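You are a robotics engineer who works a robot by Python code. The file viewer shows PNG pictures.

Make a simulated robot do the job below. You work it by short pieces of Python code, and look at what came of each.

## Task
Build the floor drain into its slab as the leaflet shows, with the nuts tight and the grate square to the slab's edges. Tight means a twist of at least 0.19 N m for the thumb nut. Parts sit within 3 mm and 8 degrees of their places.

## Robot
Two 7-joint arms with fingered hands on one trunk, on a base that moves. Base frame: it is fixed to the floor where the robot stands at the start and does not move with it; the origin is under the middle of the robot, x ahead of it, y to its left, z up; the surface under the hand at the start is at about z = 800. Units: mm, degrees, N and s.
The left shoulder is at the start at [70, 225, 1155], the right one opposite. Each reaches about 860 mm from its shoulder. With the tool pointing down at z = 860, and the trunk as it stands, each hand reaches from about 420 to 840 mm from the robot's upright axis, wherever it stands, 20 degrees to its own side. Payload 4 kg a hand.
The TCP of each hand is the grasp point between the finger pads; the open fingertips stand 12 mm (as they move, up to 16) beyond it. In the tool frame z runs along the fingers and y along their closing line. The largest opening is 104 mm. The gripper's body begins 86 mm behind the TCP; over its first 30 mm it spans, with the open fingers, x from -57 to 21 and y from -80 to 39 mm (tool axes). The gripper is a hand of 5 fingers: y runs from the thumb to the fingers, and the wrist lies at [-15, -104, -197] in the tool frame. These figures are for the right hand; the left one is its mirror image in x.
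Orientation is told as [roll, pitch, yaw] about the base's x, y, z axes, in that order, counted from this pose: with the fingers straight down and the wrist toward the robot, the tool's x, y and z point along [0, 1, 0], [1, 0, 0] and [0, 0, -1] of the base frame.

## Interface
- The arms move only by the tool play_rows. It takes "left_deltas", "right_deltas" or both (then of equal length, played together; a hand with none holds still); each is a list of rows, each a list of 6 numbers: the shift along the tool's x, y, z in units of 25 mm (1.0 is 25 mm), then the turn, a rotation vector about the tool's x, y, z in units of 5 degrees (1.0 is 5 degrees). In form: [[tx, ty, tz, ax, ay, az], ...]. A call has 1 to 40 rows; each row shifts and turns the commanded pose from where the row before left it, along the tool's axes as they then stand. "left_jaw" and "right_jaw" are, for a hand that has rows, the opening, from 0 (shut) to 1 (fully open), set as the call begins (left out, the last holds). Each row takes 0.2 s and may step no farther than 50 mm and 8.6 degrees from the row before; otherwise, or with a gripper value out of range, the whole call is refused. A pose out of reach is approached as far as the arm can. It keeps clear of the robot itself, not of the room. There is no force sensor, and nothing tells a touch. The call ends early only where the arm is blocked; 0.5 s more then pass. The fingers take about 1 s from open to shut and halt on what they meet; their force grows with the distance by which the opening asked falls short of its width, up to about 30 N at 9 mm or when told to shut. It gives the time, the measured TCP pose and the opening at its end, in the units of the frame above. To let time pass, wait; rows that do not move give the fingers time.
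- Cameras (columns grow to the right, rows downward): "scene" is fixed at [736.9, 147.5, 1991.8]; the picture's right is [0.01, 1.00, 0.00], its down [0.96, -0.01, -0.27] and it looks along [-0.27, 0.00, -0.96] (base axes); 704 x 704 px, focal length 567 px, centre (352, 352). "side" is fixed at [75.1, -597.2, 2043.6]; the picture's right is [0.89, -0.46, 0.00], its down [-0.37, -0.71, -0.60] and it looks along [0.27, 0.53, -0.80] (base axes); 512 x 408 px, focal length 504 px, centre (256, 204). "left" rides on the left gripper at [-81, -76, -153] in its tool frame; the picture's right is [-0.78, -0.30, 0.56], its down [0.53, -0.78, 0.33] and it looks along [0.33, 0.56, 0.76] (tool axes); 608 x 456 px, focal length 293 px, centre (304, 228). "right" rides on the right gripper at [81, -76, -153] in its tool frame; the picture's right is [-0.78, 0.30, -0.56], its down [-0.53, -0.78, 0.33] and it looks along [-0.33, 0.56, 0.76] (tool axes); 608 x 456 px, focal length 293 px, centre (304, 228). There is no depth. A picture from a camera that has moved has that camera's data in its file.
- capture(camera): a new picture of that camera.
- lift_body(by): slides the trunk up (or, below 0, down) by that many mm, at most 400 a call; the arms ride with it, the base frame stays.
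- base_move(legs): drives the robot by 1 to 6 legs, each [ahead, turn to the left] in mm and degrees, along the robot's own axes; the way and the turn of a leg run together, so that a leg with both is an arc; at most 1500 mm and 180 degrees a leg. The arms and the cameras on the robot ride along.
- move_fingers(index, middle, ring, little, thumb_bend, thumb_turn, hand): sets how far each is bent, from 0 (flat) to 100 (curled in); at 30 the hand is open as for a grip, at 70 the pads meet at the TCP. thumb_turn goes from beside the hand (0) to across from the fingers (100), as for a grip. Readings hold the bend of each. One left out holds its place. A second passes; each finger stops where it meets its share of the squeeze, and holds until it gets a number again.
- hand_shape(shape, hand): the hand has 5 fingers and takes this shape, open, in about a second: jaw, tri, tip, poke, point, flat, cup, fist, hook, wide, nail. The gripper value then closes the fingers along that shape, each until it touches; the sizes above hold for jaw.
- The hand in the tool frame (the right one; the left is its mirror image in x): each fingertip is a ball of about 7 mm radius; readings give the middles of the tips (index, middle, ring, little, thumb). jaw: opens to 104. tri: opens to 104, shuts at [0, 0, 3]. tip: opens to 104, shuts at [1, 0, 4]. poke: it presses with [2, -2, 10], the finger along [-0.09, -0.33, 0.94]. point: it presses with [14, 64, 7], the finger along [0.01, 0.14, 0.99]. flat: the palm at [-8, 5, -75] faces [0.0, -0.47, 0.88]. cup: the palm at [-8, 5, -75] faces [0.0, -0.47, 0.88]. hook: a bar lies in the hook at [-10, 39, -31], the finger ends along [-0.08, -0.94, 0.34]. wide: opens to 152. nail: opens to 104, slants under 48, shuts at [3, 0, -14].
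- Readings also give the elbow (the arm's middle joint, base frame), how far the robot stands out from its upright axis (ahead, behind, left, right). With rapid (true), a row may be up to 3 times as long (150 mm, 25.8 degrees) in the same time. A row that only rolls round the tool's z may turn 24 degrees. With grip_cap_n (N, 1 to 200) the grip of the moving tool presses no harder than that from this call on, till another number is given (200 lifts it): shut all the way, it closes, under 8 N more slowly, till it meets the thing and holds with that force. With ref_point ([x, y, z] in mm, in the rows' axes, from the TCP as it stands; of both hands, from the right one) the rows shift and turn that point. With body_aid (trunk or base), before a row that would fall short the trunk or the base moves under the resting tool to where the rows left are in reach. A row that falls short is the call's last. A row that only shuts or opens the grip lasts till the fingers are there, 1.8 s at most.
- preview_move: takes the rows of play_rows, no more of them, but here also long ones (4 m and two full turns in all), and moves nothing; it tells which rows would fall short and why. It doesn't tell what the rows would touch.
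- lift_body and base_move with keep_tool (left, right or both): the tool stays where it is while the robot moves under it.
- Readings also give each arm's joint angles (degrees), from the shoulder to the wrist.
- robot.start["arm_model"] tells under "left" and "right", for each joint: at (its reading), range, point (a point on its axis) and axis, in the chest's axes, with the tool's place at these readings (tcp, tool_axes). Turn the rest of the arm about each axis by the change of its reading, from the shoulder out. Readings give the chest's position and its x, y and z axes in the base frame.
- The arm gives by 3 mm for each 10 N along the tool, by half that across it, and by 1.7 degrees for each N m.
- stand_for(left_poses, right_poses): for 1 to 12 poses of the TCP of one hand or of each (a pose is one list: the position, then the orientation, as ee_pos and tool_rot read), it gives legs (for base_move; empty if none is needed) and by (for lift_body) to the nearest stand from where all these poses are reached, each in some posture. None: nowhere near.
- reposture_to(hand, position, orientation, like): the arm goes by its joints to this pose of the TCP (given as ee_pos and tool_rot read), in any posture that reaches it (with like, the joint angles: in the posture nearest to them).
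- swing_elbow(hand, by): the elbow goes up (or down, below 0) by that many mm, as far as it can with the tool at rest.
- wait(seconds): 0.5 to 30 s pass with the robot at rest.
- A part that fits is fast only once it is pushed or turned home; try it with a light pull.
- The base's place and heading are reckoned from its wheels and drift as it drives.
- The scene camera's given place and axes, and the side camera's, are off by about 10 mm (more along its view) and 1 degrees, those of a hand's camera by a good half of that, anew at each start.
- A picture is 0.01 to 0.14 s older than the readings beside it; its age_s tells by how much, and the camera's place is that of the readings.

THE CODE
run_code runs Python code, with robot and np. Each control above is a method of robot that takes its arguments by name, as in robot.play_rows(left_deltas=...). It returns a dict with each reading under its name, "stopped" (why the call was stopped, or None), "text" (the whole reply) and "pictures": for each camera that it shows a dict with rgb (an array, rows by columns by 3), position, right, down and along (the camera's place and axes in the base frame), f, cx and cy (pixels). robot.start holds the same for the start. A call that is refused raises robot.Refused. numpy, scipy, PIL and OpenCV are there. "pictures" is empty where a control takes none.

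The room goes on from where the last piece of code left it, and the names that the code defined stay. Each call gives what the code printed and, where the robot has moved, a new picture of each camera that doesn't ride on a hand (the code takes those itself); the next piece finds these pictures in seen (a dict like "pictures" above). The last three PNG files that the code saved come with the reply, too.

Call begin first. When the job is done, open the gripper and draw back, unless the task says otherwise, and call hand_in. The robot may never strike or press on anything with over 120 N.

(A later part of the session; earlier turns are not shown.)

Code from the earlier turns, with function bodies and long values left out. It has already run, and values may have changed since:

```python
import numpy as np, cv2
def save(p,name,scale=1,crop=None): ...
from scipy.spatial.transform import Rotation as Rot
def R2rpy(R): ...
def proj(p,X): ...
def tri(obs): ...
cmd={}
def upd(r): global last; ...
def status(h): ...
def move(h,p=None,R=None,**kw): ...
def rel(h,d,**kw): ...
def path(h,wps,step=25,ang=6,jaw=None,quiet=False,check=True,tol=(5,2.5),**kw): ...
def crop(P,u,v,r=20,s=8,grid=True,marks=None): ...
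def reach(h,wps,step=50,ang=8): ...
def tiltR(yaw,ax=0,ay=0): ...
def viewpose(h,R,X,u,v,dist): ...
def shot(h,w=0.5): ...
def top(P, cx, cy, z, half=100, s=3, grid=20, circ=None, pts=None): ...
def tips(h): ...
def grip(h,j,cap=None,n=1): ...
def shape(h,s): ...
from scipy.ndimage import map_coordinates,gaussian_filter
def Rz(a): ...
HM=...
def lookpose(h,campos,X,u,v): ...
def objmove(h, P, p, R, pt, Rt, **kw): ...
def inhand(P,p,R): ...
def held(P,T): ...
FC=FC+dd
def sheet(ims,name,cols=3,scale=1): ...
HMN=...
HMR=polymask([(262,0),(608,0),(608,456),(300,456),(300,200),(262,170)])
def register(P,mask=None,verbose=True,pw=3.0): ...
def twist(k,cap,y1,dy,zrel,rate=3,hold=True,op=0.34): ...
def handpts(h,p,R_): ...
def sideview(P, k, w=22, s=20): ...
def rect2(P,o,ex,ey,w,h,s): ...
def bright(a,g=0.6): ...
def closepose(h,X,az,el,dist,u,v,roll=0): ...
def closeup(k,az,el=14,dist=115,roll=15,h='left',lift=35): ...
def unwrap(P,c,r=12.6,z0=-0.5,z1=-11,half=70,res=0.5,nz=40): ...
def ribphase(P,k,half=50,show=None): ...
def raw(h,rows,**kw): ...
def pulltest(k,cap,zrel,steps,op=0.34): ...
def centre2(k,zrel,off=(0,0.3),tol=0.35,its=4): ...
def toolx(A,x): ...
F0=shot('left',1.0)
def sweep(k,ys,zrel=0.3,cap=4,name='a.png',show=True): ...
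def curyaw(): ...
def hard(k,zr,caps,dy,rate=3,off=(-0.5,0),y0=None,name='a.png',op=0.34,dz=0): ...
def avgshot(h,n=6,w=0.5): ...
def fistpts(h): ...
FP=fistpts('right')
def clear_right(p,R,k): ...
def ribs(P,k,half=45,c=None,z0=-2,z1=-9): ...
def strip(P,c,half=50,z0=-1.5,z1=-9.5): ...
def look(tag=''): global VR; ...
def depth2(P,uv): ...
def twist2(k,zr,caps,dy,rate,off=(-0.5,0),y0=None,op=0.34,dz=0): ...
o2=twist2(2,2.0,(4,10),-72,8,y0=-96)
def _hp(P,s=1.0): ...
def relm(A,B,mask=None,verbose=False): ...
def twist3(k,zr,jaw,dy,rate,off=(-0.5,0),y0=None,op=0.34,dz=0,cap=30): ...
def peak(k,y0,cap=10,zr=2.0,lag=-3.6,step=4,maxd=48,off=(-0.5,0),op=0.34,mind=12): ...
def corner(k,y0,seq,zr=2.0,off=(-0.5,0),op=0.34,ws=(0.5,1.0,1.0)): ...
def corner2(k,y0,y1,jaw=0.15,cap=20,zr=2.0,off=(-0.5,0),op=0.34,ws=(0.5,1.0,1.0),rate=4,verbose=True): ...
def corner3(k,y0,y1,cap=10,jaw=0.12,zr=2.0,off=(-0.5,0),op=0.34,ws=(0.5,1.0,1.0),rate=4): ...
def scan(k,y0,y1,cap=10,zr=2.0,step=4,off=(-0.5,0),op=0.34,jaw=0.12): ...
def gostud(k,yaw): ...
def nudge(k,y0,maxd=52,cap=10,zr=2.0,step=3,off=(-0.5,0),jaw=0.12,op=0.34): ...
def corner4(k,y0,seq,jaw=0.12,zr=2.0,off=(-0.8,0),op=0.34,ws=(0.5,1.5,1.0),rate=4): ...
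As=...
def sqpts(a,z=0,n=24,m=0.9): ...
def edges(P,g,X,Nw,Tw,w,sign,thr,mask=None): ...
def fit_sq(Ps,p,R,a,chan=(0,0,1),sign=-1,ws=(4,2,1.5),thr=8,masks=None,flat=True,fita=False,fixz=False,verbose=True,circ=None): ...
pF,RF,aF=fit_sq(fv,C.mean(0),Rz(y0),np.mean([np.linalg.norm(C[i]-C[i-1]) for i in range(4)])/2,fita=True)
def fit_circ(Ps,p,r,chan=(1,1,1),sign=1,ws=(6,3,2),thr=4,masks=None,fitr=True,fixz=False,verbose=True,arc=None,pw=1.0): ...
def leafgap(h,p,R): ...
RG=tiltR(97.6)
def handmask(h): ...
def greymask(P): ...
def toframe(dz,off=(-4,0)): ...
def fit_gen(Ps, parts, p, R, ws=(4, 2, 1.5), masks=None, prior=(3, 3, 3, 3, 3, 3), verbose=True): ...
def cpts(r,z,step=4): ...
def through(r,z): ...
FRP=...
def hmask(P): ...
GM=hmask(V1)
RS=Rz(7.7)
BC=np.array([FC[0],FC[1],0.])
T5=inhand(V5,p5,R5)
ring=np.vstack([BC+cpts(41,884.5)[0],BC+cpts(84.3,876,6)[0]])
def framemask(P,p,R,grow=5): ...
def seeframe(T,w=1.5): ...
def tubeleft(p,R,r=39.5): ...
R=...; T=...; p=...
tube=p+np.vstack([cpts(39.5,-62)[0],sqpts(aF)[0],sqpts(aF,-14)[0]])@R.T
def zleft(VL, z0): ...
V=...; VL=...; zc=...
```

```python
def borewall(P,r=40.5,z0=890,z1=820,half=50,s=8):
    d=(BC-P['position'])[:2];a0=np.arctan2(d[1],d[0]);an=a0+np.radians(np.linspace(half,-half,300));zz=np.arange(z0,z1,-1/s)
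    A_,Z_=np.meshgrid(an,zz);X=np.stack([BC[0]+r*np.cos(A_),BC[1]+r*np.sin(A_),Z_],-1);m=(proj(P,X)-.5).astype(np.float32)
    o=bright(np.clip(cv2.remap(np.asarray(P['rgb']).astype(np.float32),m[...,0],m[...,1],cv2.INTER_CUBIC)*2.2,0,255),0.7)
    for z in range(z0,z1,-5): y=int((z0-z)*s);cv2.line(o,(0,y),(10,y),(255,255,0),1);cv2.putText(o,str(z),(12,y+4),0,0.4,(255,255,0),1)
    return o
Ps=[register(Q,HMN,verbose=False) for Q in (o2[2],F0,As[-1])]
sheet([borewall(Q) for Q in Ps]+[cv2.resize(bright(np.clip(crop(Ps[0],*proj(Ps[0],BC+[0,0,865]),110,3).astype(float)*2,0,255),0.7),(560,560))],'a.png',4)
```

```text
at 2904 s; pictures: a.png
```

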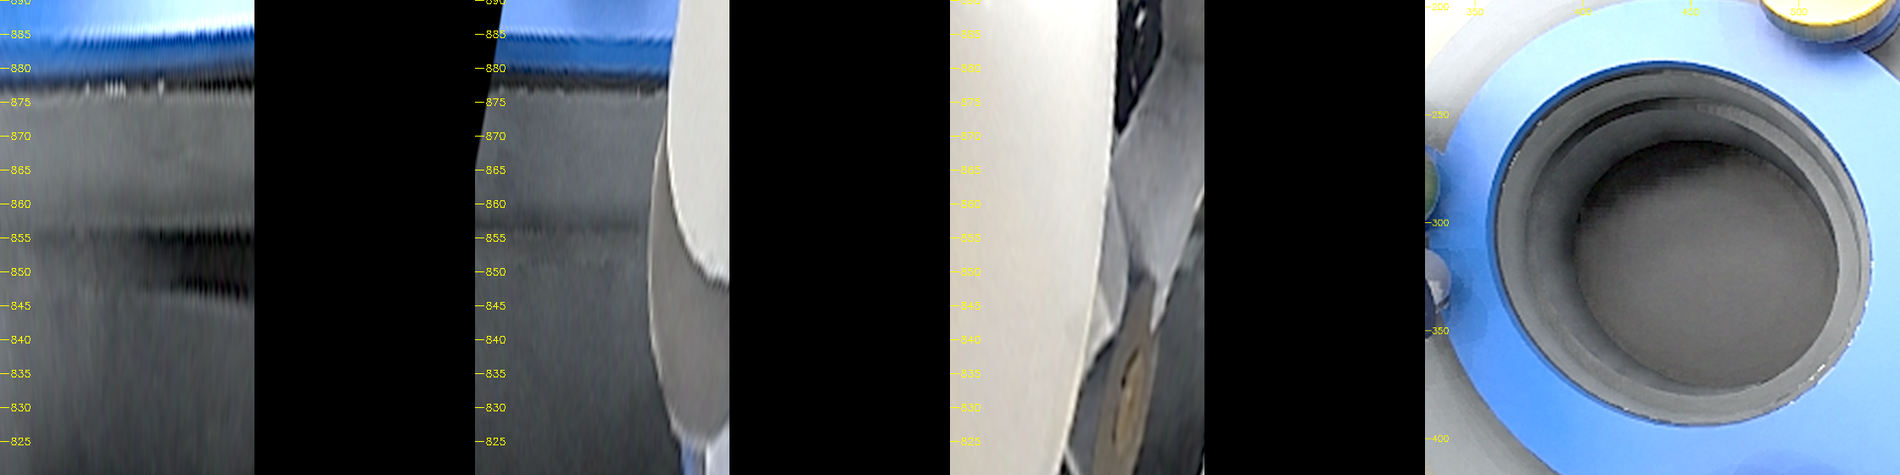

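```python
rel('right',[0,0,-2],step=1,quiet=True,check=False,tol=(8,3));upd(robot.wait(seconds=1));VL=register(shot('left',0),HM,verbose=False);print('pushed',zleft(VL,917))
rel('right',[0,0,3],step=1.5,quiet=True,check=False,tol=(8,3))
grip('right',0.93,n=2);upd(robot.wait(seconds=1));VL=register(shot('left',0),HM,verbose=False);print('free',zleft(VL,917))
rel('right',[0,0,70],step=10,quiet=True)
p=viewpose('right',RG,BC+[0,0,915],170,230,290);move('right',p,RG,quiet=True)
V=shot('right',1.5);pS,RS_=fit_gen([V],FRP,BC+[0,0,917.8],RS,masks=[HMR],prior=(3,3,1,0.5,0.5,3))
VL=register(shot('left',0),HM,verbose=False)
tube=pS+np.vstack([sqpts(aF)[0],sqpts(aF,-13)[0]])@RS_.T
sheet([crop(V,170,230,130,3,marks=proj(V,tube)),crop(VL,*proj(VL,BC+[0,0,900]),100,4,marks=proj(VL,tube))],'a.png',2)
```

```text
pushed 917.6000000000015
free 917.6000000000015
fit [404.9  211.23 918.45] [0.23 0.08 7.73] n [96, 90, 45] med 0.01
at 2914 s; pictures: scene, side, a.png
```

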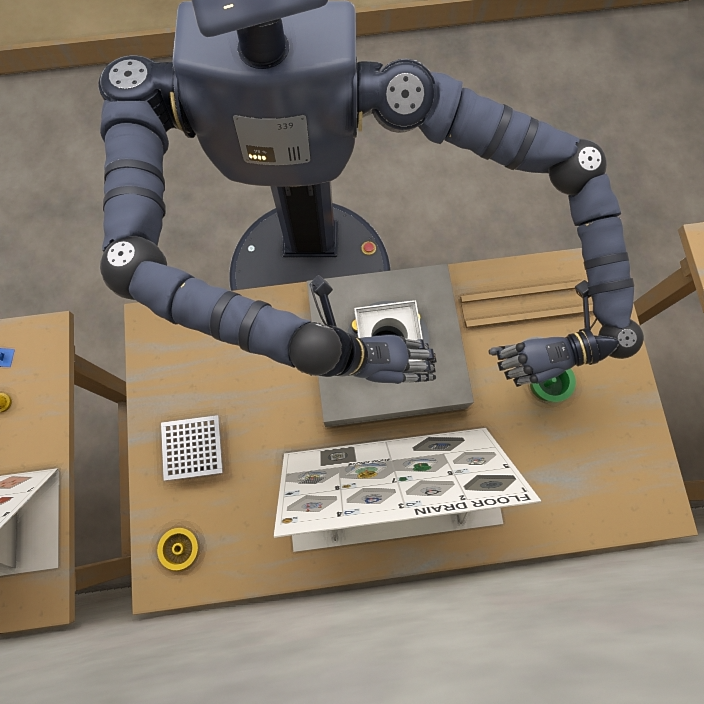

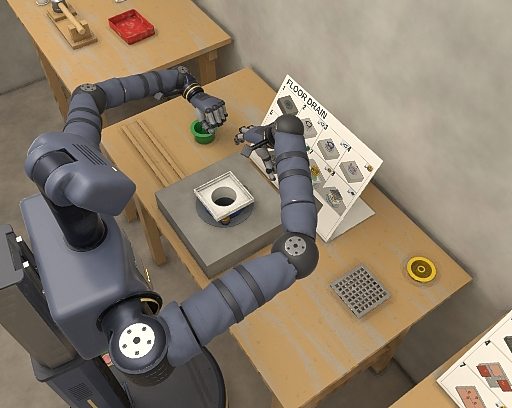

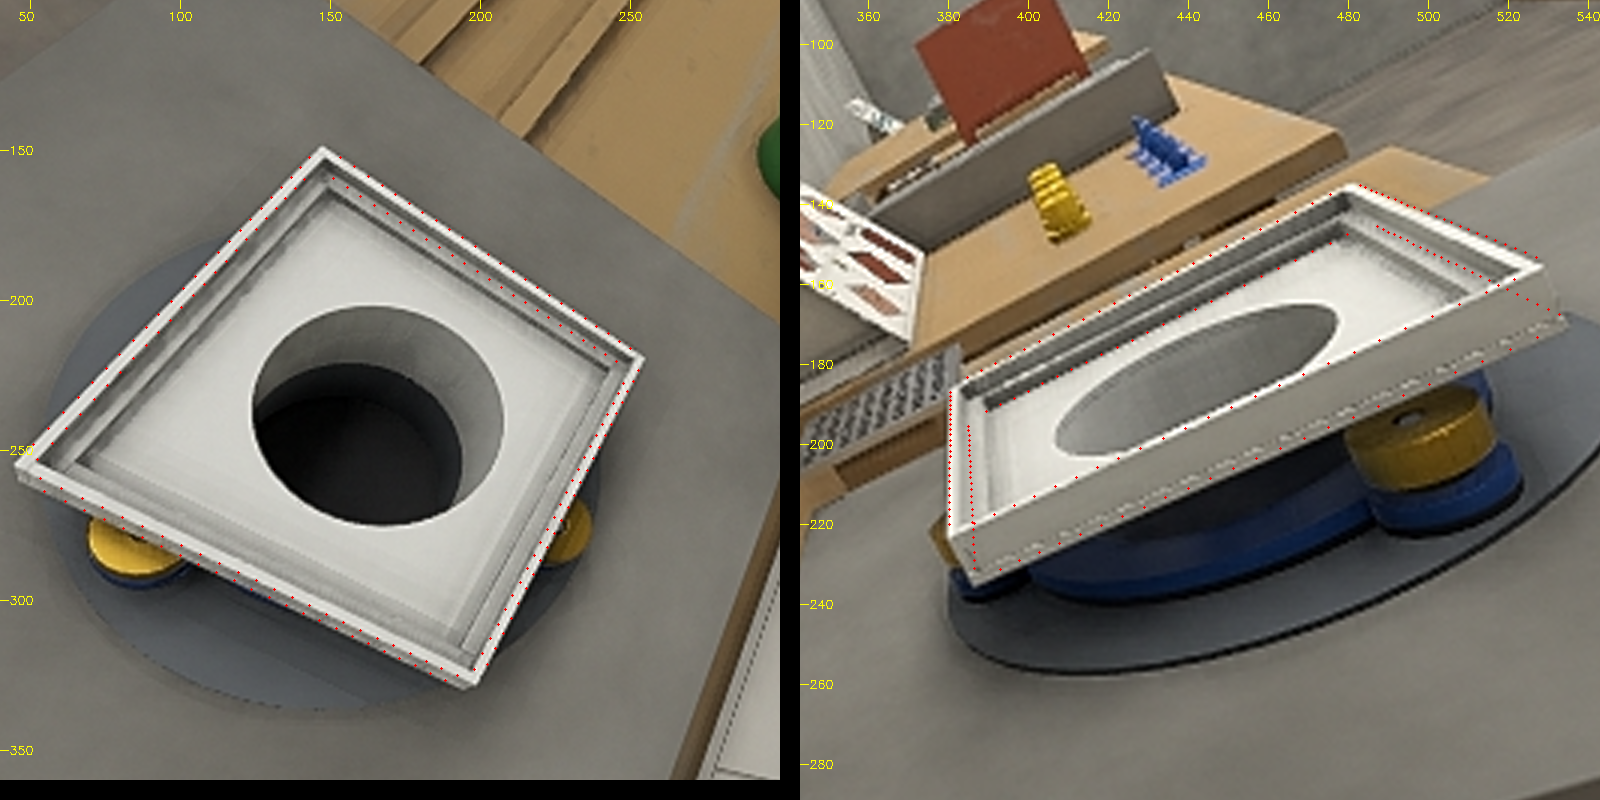

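```python
rel('right',[-20,-170,20],quiet=True);shape('right','fist')
pR,RR=lookpose('right',[350,-120,1040],[405,209,905],170,200);print(pR,R2rpy(RR))
W=pR+FP@RR.T;print('gap to axis',np.hypot(*(W-FC)[:,:2].T).min(),'lowest',W[:,2].min())
move('right',pR,RR,quiet=True)
CU=np.array([478,560,845.]);cv_=[]
rel('left',[0,20,40],quiet=True)
for yaw in (-90,-40,10):
    p=viewpose('left',tiltR(yaw),CU,440,220,270);ok=reach('left',[(p,tiltR(yaw))])[0];print(yaw,p.round(),ok)
    if ok: move('left',p,tiltR(yaw),quiet=True);cv_.append(shot('left',1.5))
sheet([crop(P,*proj(P,CU),90,3) for P in cv_],'a.png',3)
```

```text
[464.42  11.32 966.46] [  7.25 -40.6   69.45]
gap to axis 174.05366836441482 lowest 936.102248307917
-90 [569. 591. 940.] False
-40 [512. 650. 940.] True
left t=2922.8 pos [507.4 648.4 939.2] rot [-0.3, 0.1, -39.4] err [-5.1  -1.45 -0.35] [-0.17  0.27  0.6 ] w 0.2 stop None
time_s: 2922.8
left_ee_pos: [507.4, 648.4, 939.2]
left_tool_rot: [-0.3, 0.1, -39.4]
left_grip_width: 0.2
left_shape: fist
left_bend: [100.0, 100.0, 100.0, 100.0, 86.0, 85.0]
left_fingertips: [[-6.0, -5.2, -56.3], [10.0, -7.4, -58.0], [25.0, -9.2, -62.3], [37.7, -9.7, -66.5], [-20.0, 18.0, -19.8]]
left_joint angles: [81.4, 66.6, -74.8, 28.5, -61.6, 83.4, 100.1]
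left_elbow: [209.2, 519.0, 1135.7]
ri
Traceback (most recent call last):
  File "code162", line 10, in <module>
    if ok: move('left',p,tiltR(yaw),quiet=True);cv_.append(shot('left',1.5))
           ~~~~^^^^^^^^^^^^^^^^^^^^^^^^^^^^^^^^
  File "code3", line 50, in move
    def move(h,p=None,R=None,**kw): return path(h,[(p,R)],**kw)
                                           ~~~~^^^^^^^^^^^^^^^^
  File "code7", line 16, in path
    print(r['text'][:400]);sync(h); raise RuntimeError('stopped/off: '+str(r['stopped']))
                                    ^^^^^^^^^^^^^^^^^^^^^^^^^^^^^^^^^^^^^^^^^^^^^^^^^^^^^
RuntimeError: stopped/off: None
at 2923 s; pictures: scene, side
```

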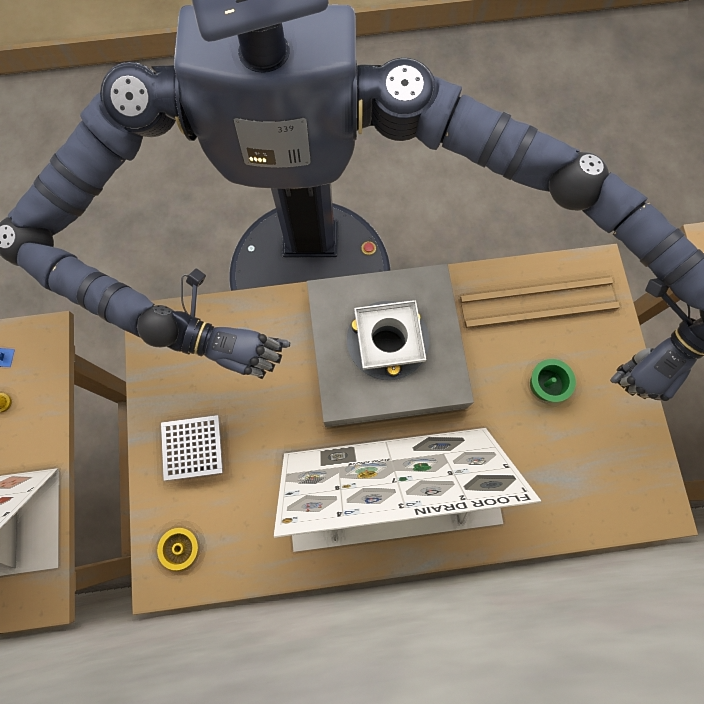

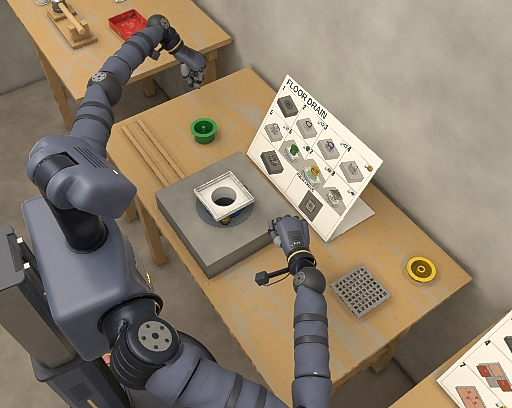

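```python
cv_=[shot('left',1.5)]
for yaw,u,v in ((15,440,220),(-60,370,220)):
    p=viewpose('left',tiltR(yaw),CU,u,v,270);ok=reach('left',[(p,tiltR(yaw))])[0];print(yaw,p.round(),ok)
    if ok: move('left',p,tiltR(yaw),quiet=True,tol=(8,3));cv_.append(shot('left',1.5))
sheet([crop(P,*proj(P,CU),80,4) for P in cv_],'a.png',3)
```

```text
15 [424. 640. 940.] True
-60 [486. 632. 923.] True
at 2934 s; pictures: scene, side, a.png
```

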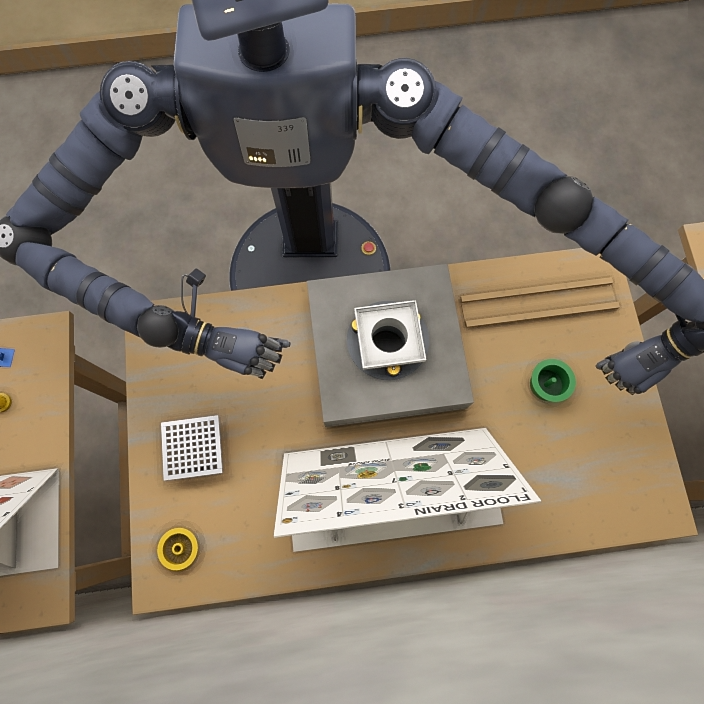

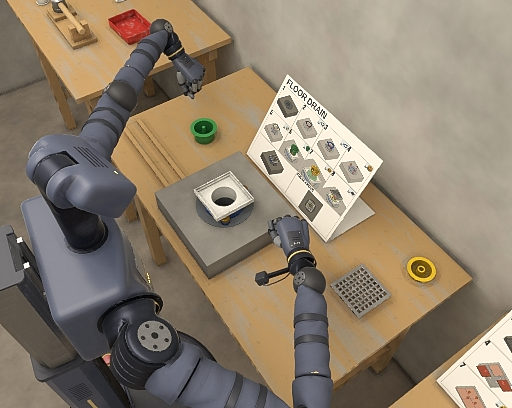

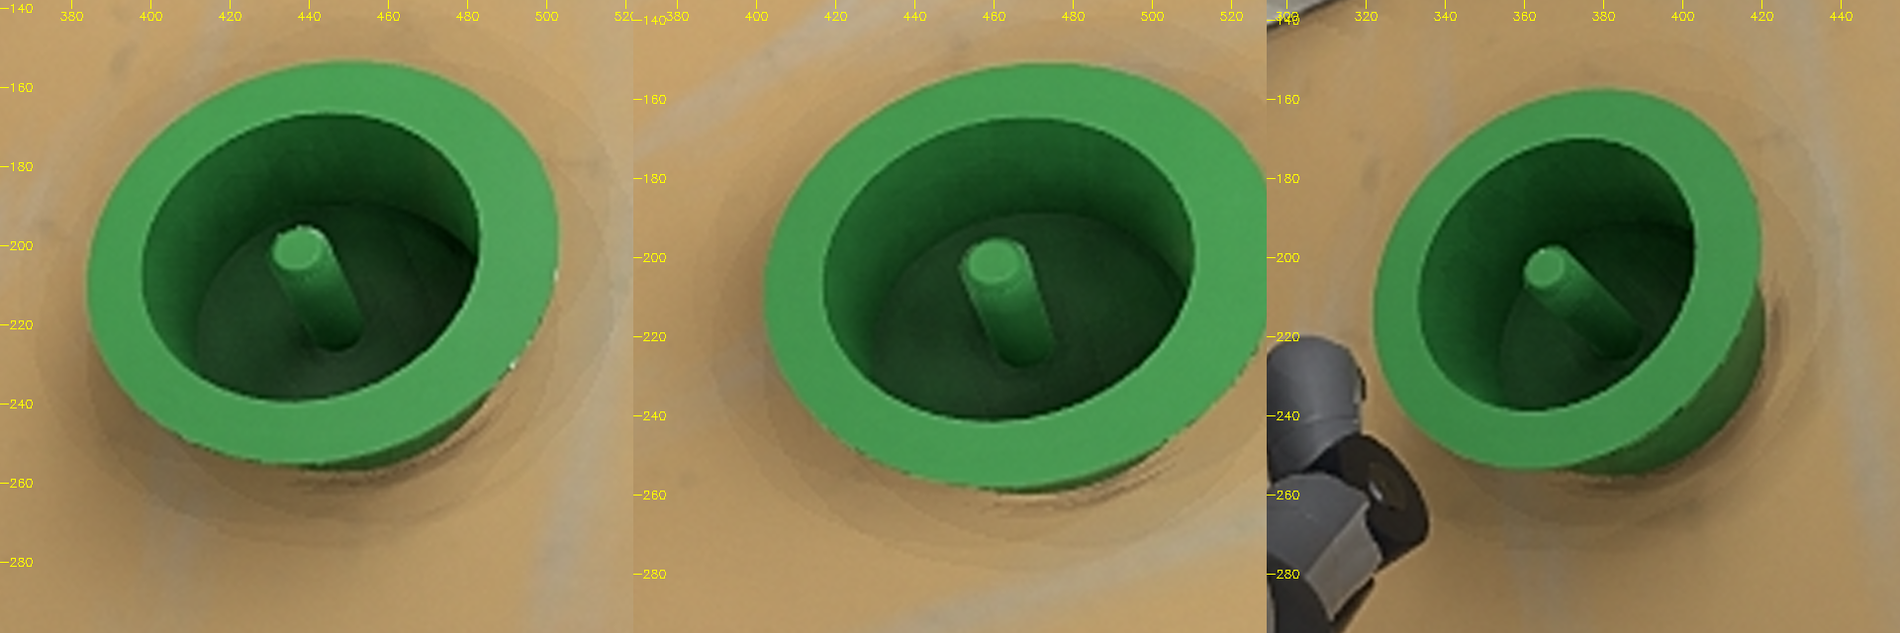

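```python
pin,res=tri([(cv_[0],437.3,200.8),(cv_[1],460.3,201.5),(cv_[2],365,202.5)]);print('pin top',pin,np.round(res,1).tolist())
pC,rCi=fit_circ(cv_,pin,32,chan=(0,1,0),sign=1,ws=(8,4,2))
pC2,rCo=fit_circ(cv_,pC,44,chan=(1,-1,0),sign=1,ws=(8,4,2),arc=(-1,0.2),fixz=True)
fit_circ(cv_,pC+[0,0,-2.5],rCo,chan=(1,-1,0),sign=1,ws=(3,2),arc=(0.8,1),fitr=False)
fit_circ([cv_[2]],[pC[0],pC[1],800.5],35,chan=(1,-1,0),sign=1,ws=(4,2),arc=(0.6,1),fixz=True)
fit_circ(cv_,[pC[0],pC[1],804],rCi,chan=(0,1,0),sign=1,ws=(4,2),arc=(-1,-0.6),fitr=False,thr=1.5)
fit_circ(cv_,pin+[0,0,-1],5,chan=(0,1,0),sign=-1,ws=(3,2),arc=(-1,0.2),fixz=True)
sheet([top(P,pC[0],pC[1],pC[2],55,5,circ=[(pC[0],pC[1],rCi),(pC[0],pC[1],rCo),(pC[0],pC[1],5)]) for P in cv_],'a.png',3)
```

```text
pin top [484.91 548.97 850.25] [[-0.1, 0.5], [-0.3, -1.2], [1.0, -0.3]]
circle [485.12 549.27 848.75] r 32.29 n [90, 90, 90] med 0.12
circle [484.95 549.29 848.75] r 44.80 n [51, 51, 51] med 0.09
circle [484.75 549.58 849.63] r 44.80 n [19, 19, 18] med 0.1
circle [486.42 548.19 800.5 ] r 35.18 n [26] med 0.01
circle [486.28 548.8  805.3 ] r 32.29 n [26, 27, 20] med 0.32
circle [484.78 548.66 849.25] r 5.22 n [51, 51, 51] med 0.18
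at 2934 s; pictures: a.png
```

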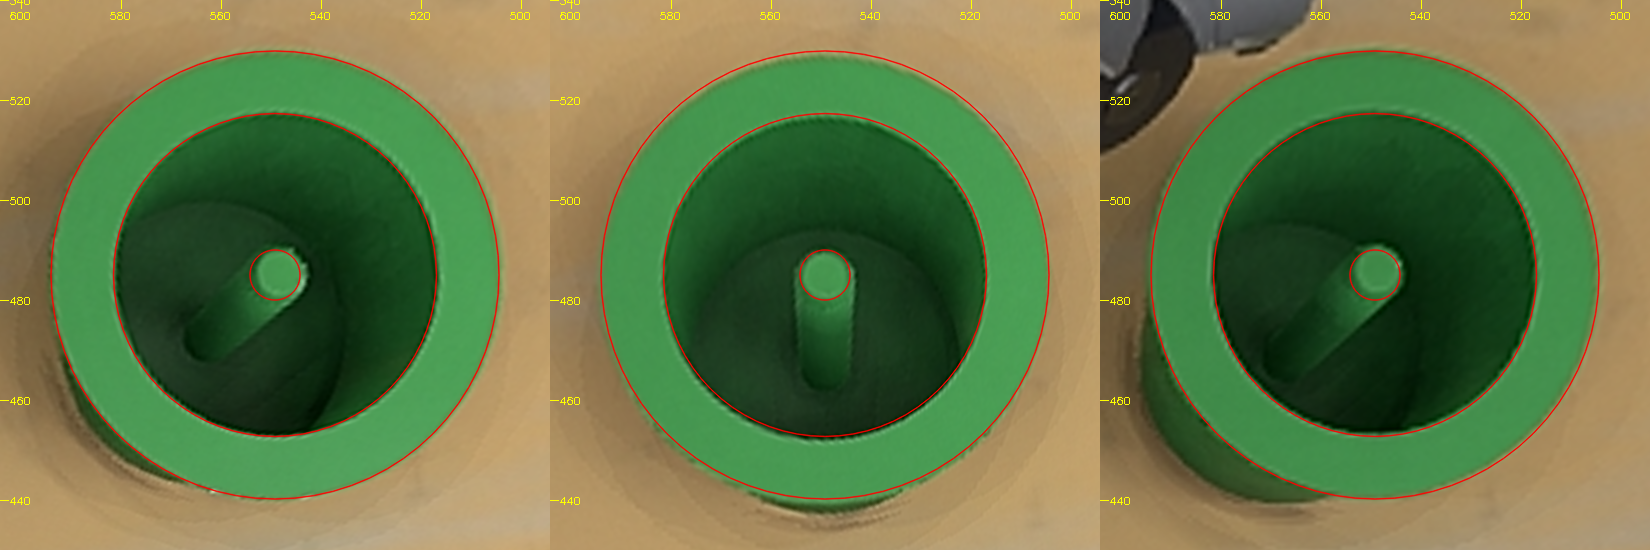

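```python
RC=tiltR(-30);pC=np.array([485.0,549.2,848.7])
print(reach('left',[(pC+[0,0,50],RC),(pC+[0,0,-3],None),(pC+[0,0,140],None),(BC+[0,0,985],tiltR(-60)),(BC+[0,0,905],None)]))
move('left',pC+[0,0,55],RC,quiet=True,tol=(8,3));shape('left','tri');grip('left',0.21,cap=6,n=2)
def greenmask(P):
    a=np.asarray(P['rgb']).astype(int);hand=(np.abs(a[...,1]-a[...,0])<14)&(a[...,1]-a[...,2]<14)&(a.max(2)<140)&(a[...,2]>=a[...,0]-8)
    m=cv2.morphologyEx(hand.astype(np.uint8),cv2.MORPH_OPEN,np.ones((5,5),np.uint8));return cv2.dilate(m,np.ones((9,9),np.uint8))>0
CUP=[(*cpts(32.3,0),(0,1,0),1,5,None),(*cpts(44.7,0),(-1,1,0),-1,4,None)]
def seecup(p0,R0_=np.eye(3),w=1.0,prior=(5,5,1,0.3,0.3,0.01),ws=(6,3,1.5)):
    V=shot('left',w);p,R=fit_gen([V],CUP,p0,R0_,masks=[greenmask(V)],prior=prior,ws=ws);return V,p,R
off=np.array([0,1.5,0])
V,p,R=seecup(pC);rel('left',p+[0,0,18]-V['tR']@off-V['tp'],step=10,quiet=True)
V,p,R=seecup(p);d=p+[0,0,-3]-V['tR']@off-V['tp'];rel('left',[d[0],d[1],0],quiet=True);rel('left',[0,0,d[2]],step=4,quiet=True)
V,p,R=seecup(p);print(inhand(V,p,R)[0]);tips('left')
save(crop(V,310,285,100,5,marks=proj(V,p+np.vstack([q[0] for q in CUP])@R.T)),'a.png')
```

```text
(True, 'every row is in reach\nleft fingertips at the last pose, as now bent (base frame): [[398.0, 212.0, 960.0], [411.0, 221.0, 961.0], [423.0, 231.0, 965.0], [433.0, 237.0, 970.0], [398.0, 185.0, 923.0]]')
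fit [484.55 550.35 848.73] [-0.07  0.19 -0.  ] n [77, 75] med 0.03
fit [483.71 549.92 848.58] [-0.15  0.27 -0.  ] n [54, 60] med 0.21
fit [486.66 548.96 849.88] [0.05 1.75 0.  ] n [43, 54] med 0.19
[-0.28  2.4  -0.52]
tri w 22.6 bend [61.0, 62.0, 95.0, 96.0, 62.0, 100.0]
[[-9.5, 18.5, 4.4], [8.6, 17.8, 3.9], [23.8, -6.9, -55.0], [36.3, -7.7, -62.4], [-0.1, -19.8, 3.3]]
at 2945 s; pictures: scene, side, a.png
```

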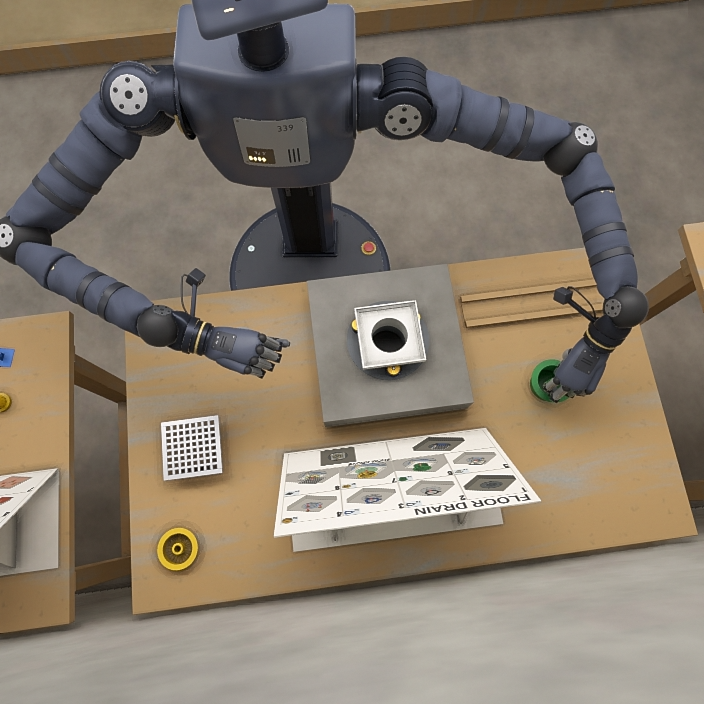

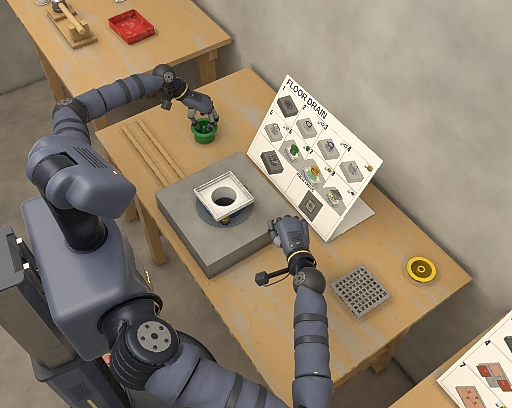

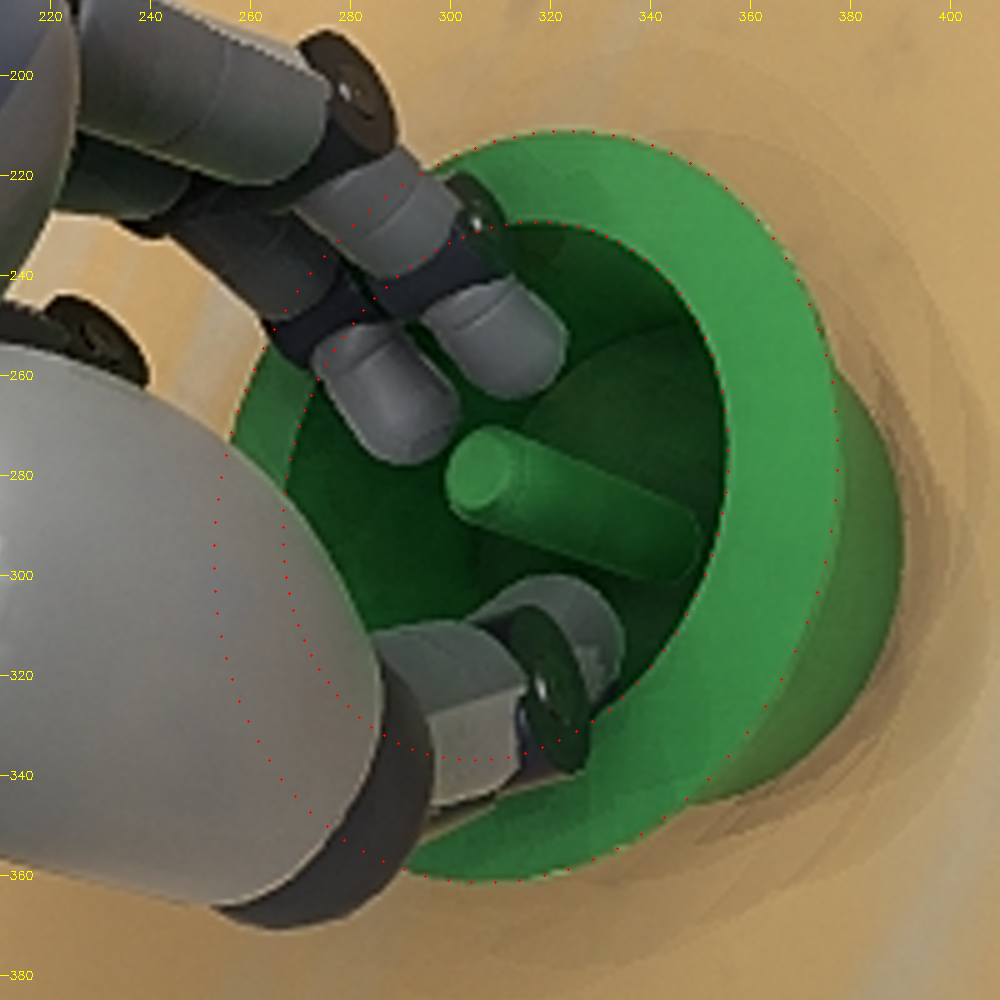

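```python
status('left');print(V['tp'],cmd['left'][0])
pf,Rf=fit_gen([V],CUP,pC,np.eye(3),masks=[greenmask(V)],prior=(5,5,0.3,0.02,0.02,0.01),ws=(4,2,1.5));print(inhand(V,pf,Rf)[0])
VR=shot('right',0);S=seen['side']
sheet([crop(VR,*proj(VR,pC),30,10),crop(S,203,125,25,12)],'a.png',2)
```

```text
left t=2944.8 pos [483.5 550.5 849. ] rot [0.5, -0.8, -29.8] err [-0.03  0.64  2.58] [ 0.03 -0.94  0.2 ] w 22.6 stop None
[484.72 550.4  849.33] [483.53 549.86 846.42]
fit [487.47 549.05 848.74] [-0.    0.01 -0.  ] n [43, 54] med 0.43
[0.19 3.05 0.63]
at 2945 s; pictures: a.png
```

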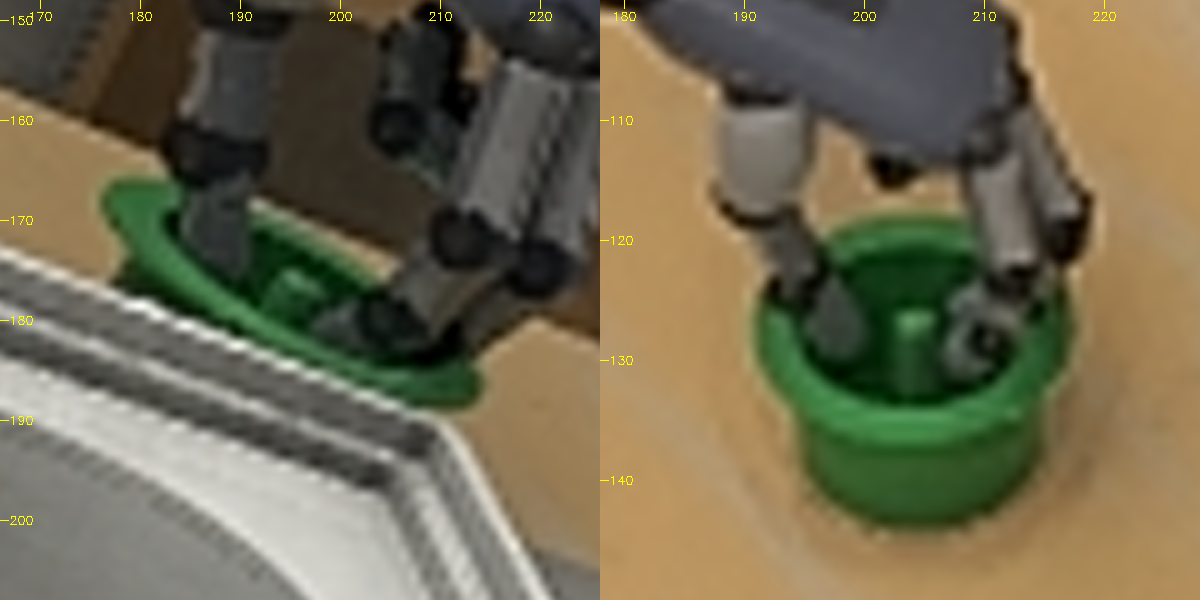

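```python
rel('left',[0,0,4],step=2,quiet=True);grip('left',0.16,cap=6,n=2)
V,p,R=seecup(pf,prior=(5,5,0.5,0.05,0.05,0.01));d=p+[0,0,-0.3]-V['tR']@off-V['tp'];print(d);rel('left',d,step=2,quiet=True)
V,p,R=seecup(p,prior=(5,5,0.5,0.05,0.05,0.01));print(inhand(V,p,R)[0]);status('left')
grip('left',0.0,cap=6,n=2);V1,p1,R1=seecup(p,prior=(5,5,1,2,2,0.01));T1=inhand(V1,p1,R1);print(T1[0]);tips('left')
rel('left',[0,0,12],step=4,quiet=True);V2,p2,R2=seecup(p1+[0,0,12],R1,w=1.5,prior=(5,5,3,4,4,0.01));T2=inhand(V2,p2,R2);print(T2[0]);tips('left')
sheet([crop(Q,318,285,85,3.5 if False else 3) for Q in (V,V1,V2)],'a.png',3)
```

```text
fit [485.75 549.47 848.24] [-0.01  0.01 -0.  ] n [44, 55] med 0.24
[ 1.79 -1.22 -0.59]
fit [487.54 548.74 848.29] [-0.01  0.01 -0.  ] n [45, 55] med 0.22
[0.16 2.92 0.38]
left t=2949.4 pos [485.4 550.  849.1] rot [0.2, -0.2, -29.9] err [ 0.09  1.35 -0.73] [ 0.07 -0.27  0.1 ] w 15.4 stop None
fit [486.41 549.11 848.48] [0.38 0.79 0.  ] n [49, 58] med 0.24
[ 0.33  2.05 -0.55]
tri w 3.6 bend [67.0, 69.0, 100.0, 100.0, 69.0, 100.0]
[[-7.1, 9.5, 4.5], [8.8, 9.2, 4.1], [24.7, -3.4, -64.5], [38.3, -6.1, -70.4], [-0.2, -8.3, 2.8]]
fit [488.53 549.38 861.38] [0.51 0.86 0.  ] n [48, 58] med 0.21
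[ 0.6   1.81 -0.56]
tri w 3.9 bend [68.0, 69.0, 100.0, 100.0, 69.0, 100.0]
[[-9.0, 9.4, 3.4], [8.8, 9.2, 4.1], [24.7, -3.4, -64.5], [38.3, -6.1, -70.4], [1.5, -9.9, 3.1]]
at 2954 s; pictures: scene, side, a.png
```

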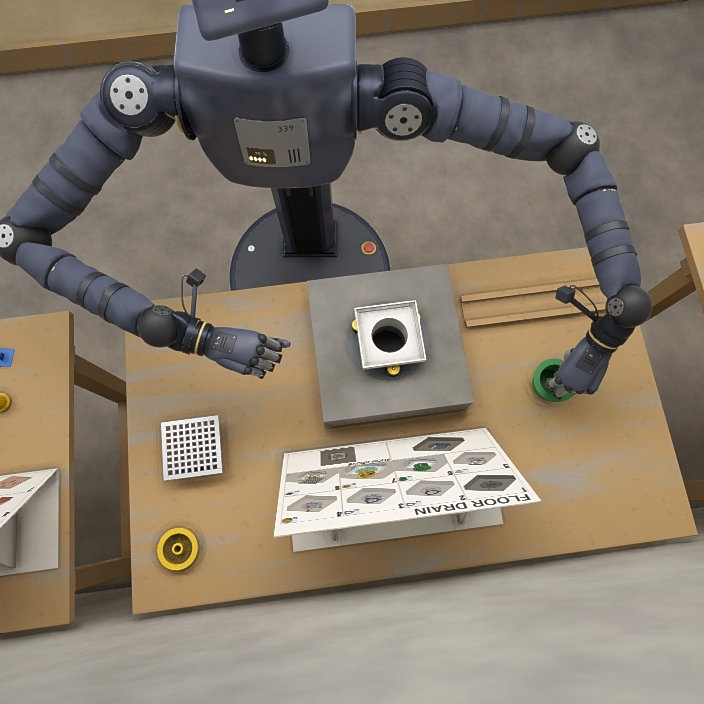

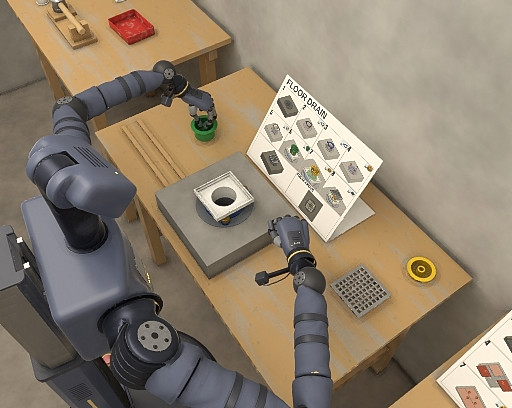

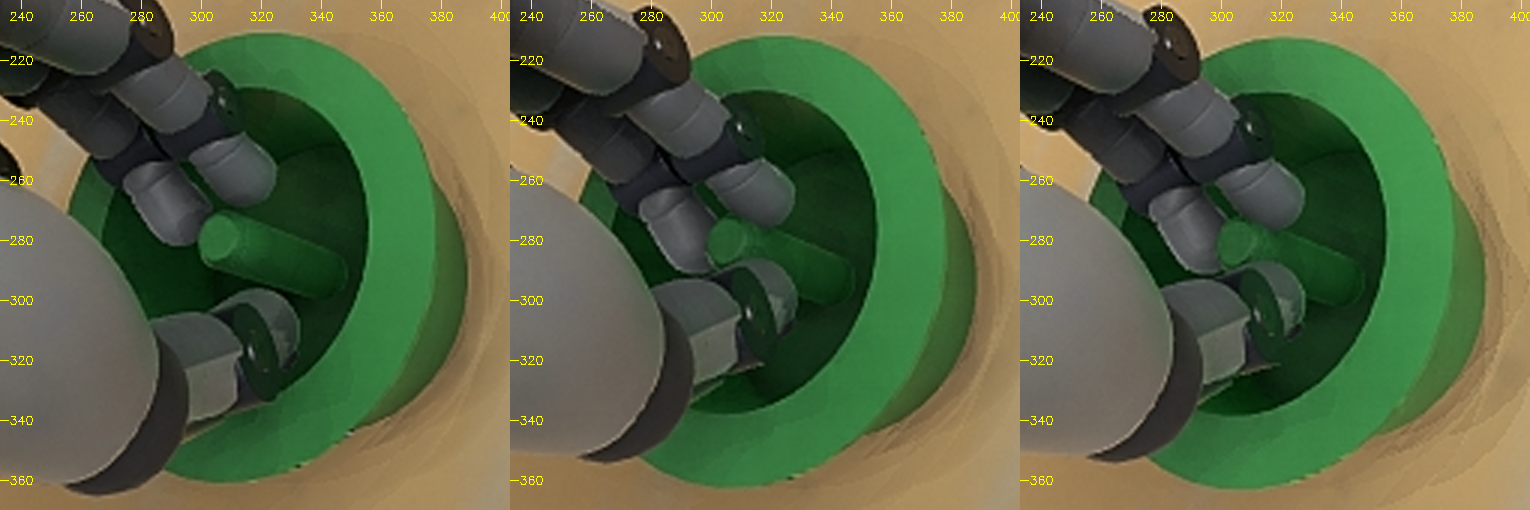

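```python
def outside(r,z):
    def f(P,X,N,p,R):
        o=R.T@(P['position']-p);Y=(X-p)@R;t=(z-o[2])/(Y[:,2]-o[2]);Z=o+(Y-o)*t[:,None]
        return (np.hypot(Z[:,0],Z[:,1])>r+2)&(np.einsum('ij,ij->i',N,P['position']-X)>0)
    return f
print('bottom radius check');pp,rb=fit_circ([V],[p[0],p[1],p[2]-48],35,chan=(1,-1,0),sign=1,ws=(4,2),arc=(0.7,1),fixz=True)
CUP2=CUP+[(*cpts(35,-48),(-1,1,0),-1,3,outside(44.7,0))]
GMC=greenmask(V2)&(cv2.dilate((HM|greenmask(V2)&(np.hypot(*(np.mgrid[:456,:608]-np.array([280,280])[:,None,None]))<110)).astype(np.uint8),np.ones((3,3),np.uint8))>0)
def cupin(T,w=1.5,verbose=True):
    V=shot('left',w);p,R=fit_gen([V],CUP2,*held(V,T),masks=[GMC],prior=(3,3,2,3,3,0.01),ws=(4,2,1.5),verbose=verbose);return V,p,R,inhand(V,p,R)
pz,Rz_=fit_gen([V],CUP2,p,np.eye(3),masks=[GMC],prior=(3,3,2,3,3,0.01))
rel('left',[0,0,125],step=12,quiet=True);V,p,R,T=cupin(T2);print(T[0])
path('left',[(BC+[0,0,987],tiltR(-60))],step=18,ang=4,quiet=True);V,p,R,T=cupin(T);print(T[0]);tips('left')
VR=register(shot('right',0),HMR)
save(np.asarray(V['rgb']).astype(np.uint8),'b.png')
Q=np.vstack([q[0] for q in CUP2])
sheet([crop(V,325,285,110,4,marks=proj(V,p+Q@R.T)),crop(VR,*proj(VR,BC+[0,0,940]),88,5,marks=proj(VR,p+Q@R.T))],'a.png',2)
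```

```text
bottom radius check
circle [489.04 549.02 800.29] r 35.51 n [23] med 0.03
fit [487.71 548.83 848.43] [ 0.14 -0.96 -0.  ] n [47, 56, 25] med 0.24
fit [485.95 547.76 986.01] [1.89 1.52 0.08] n [49, 54, 28] med 0.24
[ 0.95  2.69 -0.52]
fit [405.51 208.01 985.37] [  0.29  -0.16 -29.75] n [49, 55, 27] med 0.24
[ 0.62  2.27 -0.43]
tri w 4.1 bend [68.0, 69.0, 100.0, 100.0, 69.0, 100.0]
[[-8.7, 10.5, 4.5], [8.9, 9.1, 4.4], [24.9, -4.9, -63.8], [36.4, -6.6, -69.5], [0.6, -10.0, 2.5]]
reg [ 0.72 -0.81 -0.39] 115 0.25
at 2964 s; pictures: scene, side, b.png, a.png
```

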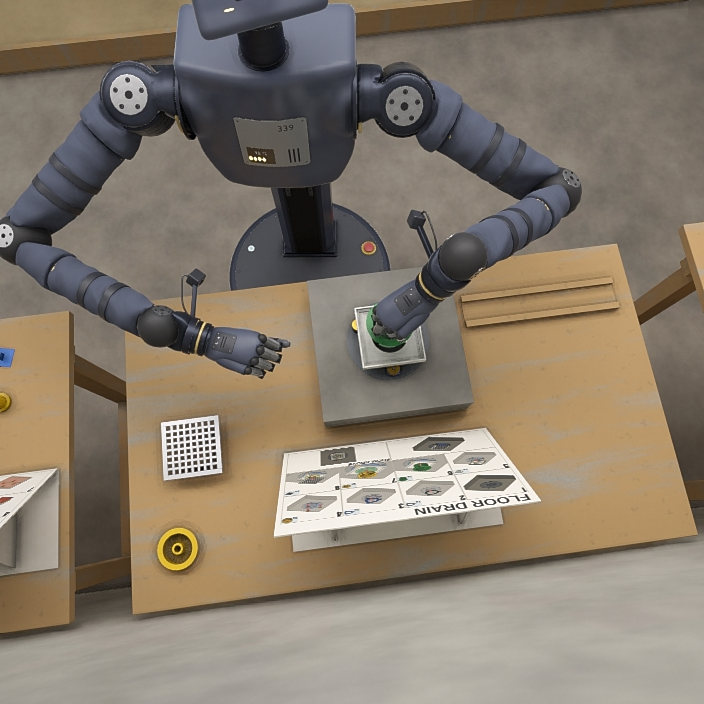

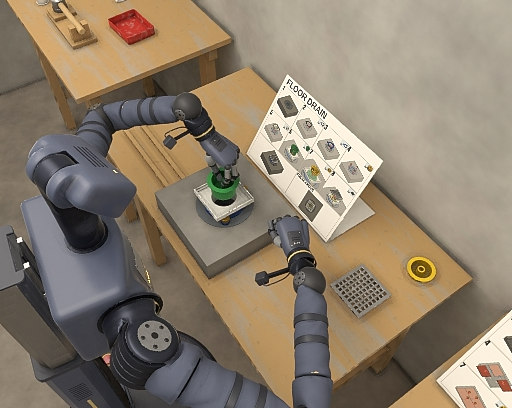

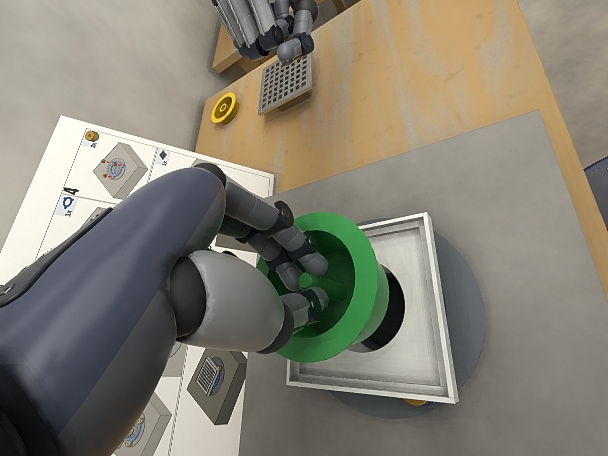

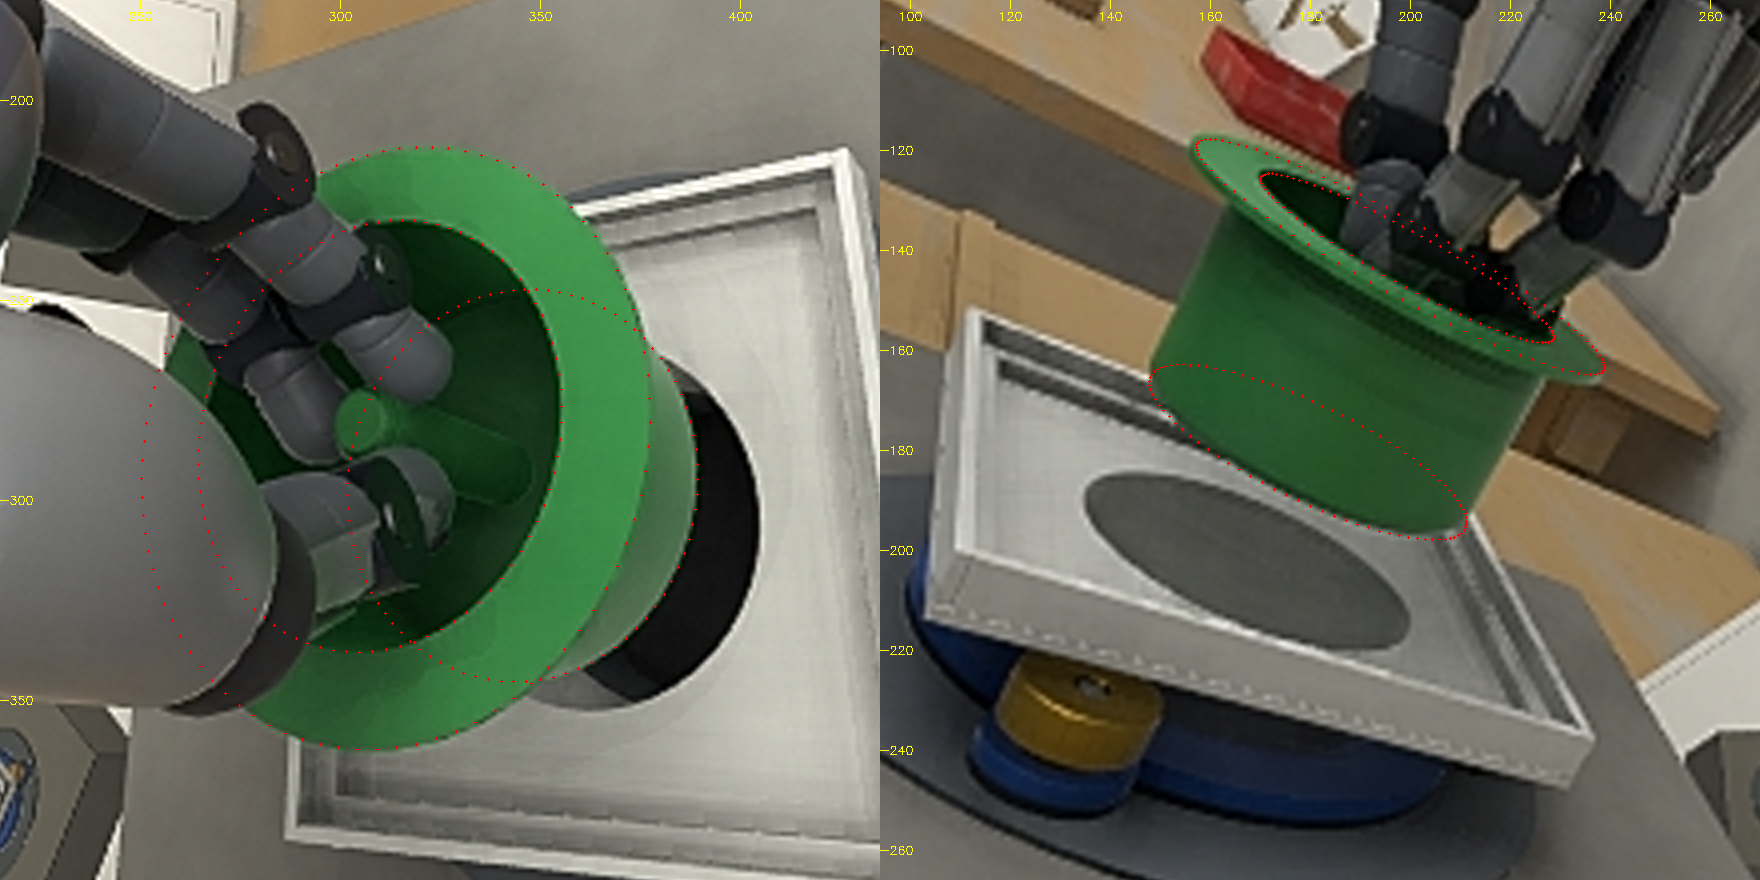

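```python
pS0=BC+[0,0,917.8];RS0=Rz(7.7)
def colmask(P):
    a=np.asarray(P['rgb']).astype(int);m=((a[...,1]-a[...,0]>12)&(a[...,1]-a[...,2]>8))|((a[...,0]-a[...,2]>90)&(a[...,2]<0.35*a[...,0]))
    return cv2.dilate(m.astype(np.uint8),np.ones((7,7),np.uint8))>0
def regframe(P,mask,parts=None,verbose=False):
    p,R=fit_gen([P],parts or FRP[:2],pS0,RS0,masks=[mask|colmask(P)],prior=(2,2,1,0.01,0.01,0.3),verbose=verbose)
    Q=dict(P);Q['position']=P['position']+pS0-p;Q['tp']=P['tp']+pS0-p;Q['sh']=pS0-p;return Q
CUPR=[CUP2[1],CUP2[2]]
def cupboth(T,w=1.5,bottom=True):
    V=regframe(shot('left',w),GMC|HM);VR=regframe(shot('right',0),HMR)
    p,R=fit_gen([V],CUP2 if bottom else CUP,*held(V,T),masks=[GMC],prior=(3,3,2,3,3,0.01),verbose=False)
    hm=np.zeros((456,608),np.uint8);cv2.fillConvexPoly(hm,cv2.convexHull(proj(VR,np.vstack([p+cpts(36,3)[0],p+cpts(50,60)[0]])).astype(np.int32)),1)
    p,R=fit_gen([V,VR],CUP2 if bottom else CUP,p,R,masks=[GMC,hm>0],prior=(3,3,2,3,3,0.01),ws=(3,1.5),verbose=False)
    b=p+R@[0,0,-48];print('reg',V['sh'].round(1),VR['sh'].round(1),'top',(p-BC).round(2),'bottom',(b-BC).round(2),'in hand',inhand(V,p,R)[0].round(1))
    return V,VR,p,R,inhand(V,p,R)
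def upright(R):
    ax=np.cross(R[:,2],[0,0,1]);return Rot.from_rotvec(ax).as_matrix()@R
V,VR,p,R,T=cupboth(T,0.5)
for z in (964,958.5):
    objmove('left',V,p,R,BC+[0,0,z],upright(R),step=5,quiet=True);V,VR,p,R,T=cupboth(T)
hole=BC+cpts(36.2,906.9)[0]
sheet([crop(V,335,285,88,5,marks=proj(V,np.vstack([p+Q@R.T,hole]))),crop(VR,*proj(VR,BC+[0,0,925]),63,7,marks=proj(VR,np.vstack([p+Q@R.T,hole])))],'a.png',2)
```

```text
reg [-0.2 -2.1  0.5] [ 1.2  0.3 -1.6] top [ -0.03  -3.32 985.4 ] bottom [  0.71  -2.26 937.42] in hand [0.7 2.3 0. ]
reg [-1.  -2.2 -0. ] [ 1.1  0.6 -1.6] top [  1.91  -0.31 963.52] bottom [  2.21   0.5  915.53] in hand [0.6 2.4 0. ]
reg [ 2.2 -1.5 -0.1] [ 1.1  0.6 -1.6] top [  2.08   1.25 958.88] bottom [  1.24   0.32 910.9 ] in hand [ 0.6  2.1 -0.2]
at 2970 s; pictures: scene, side, a.png
```

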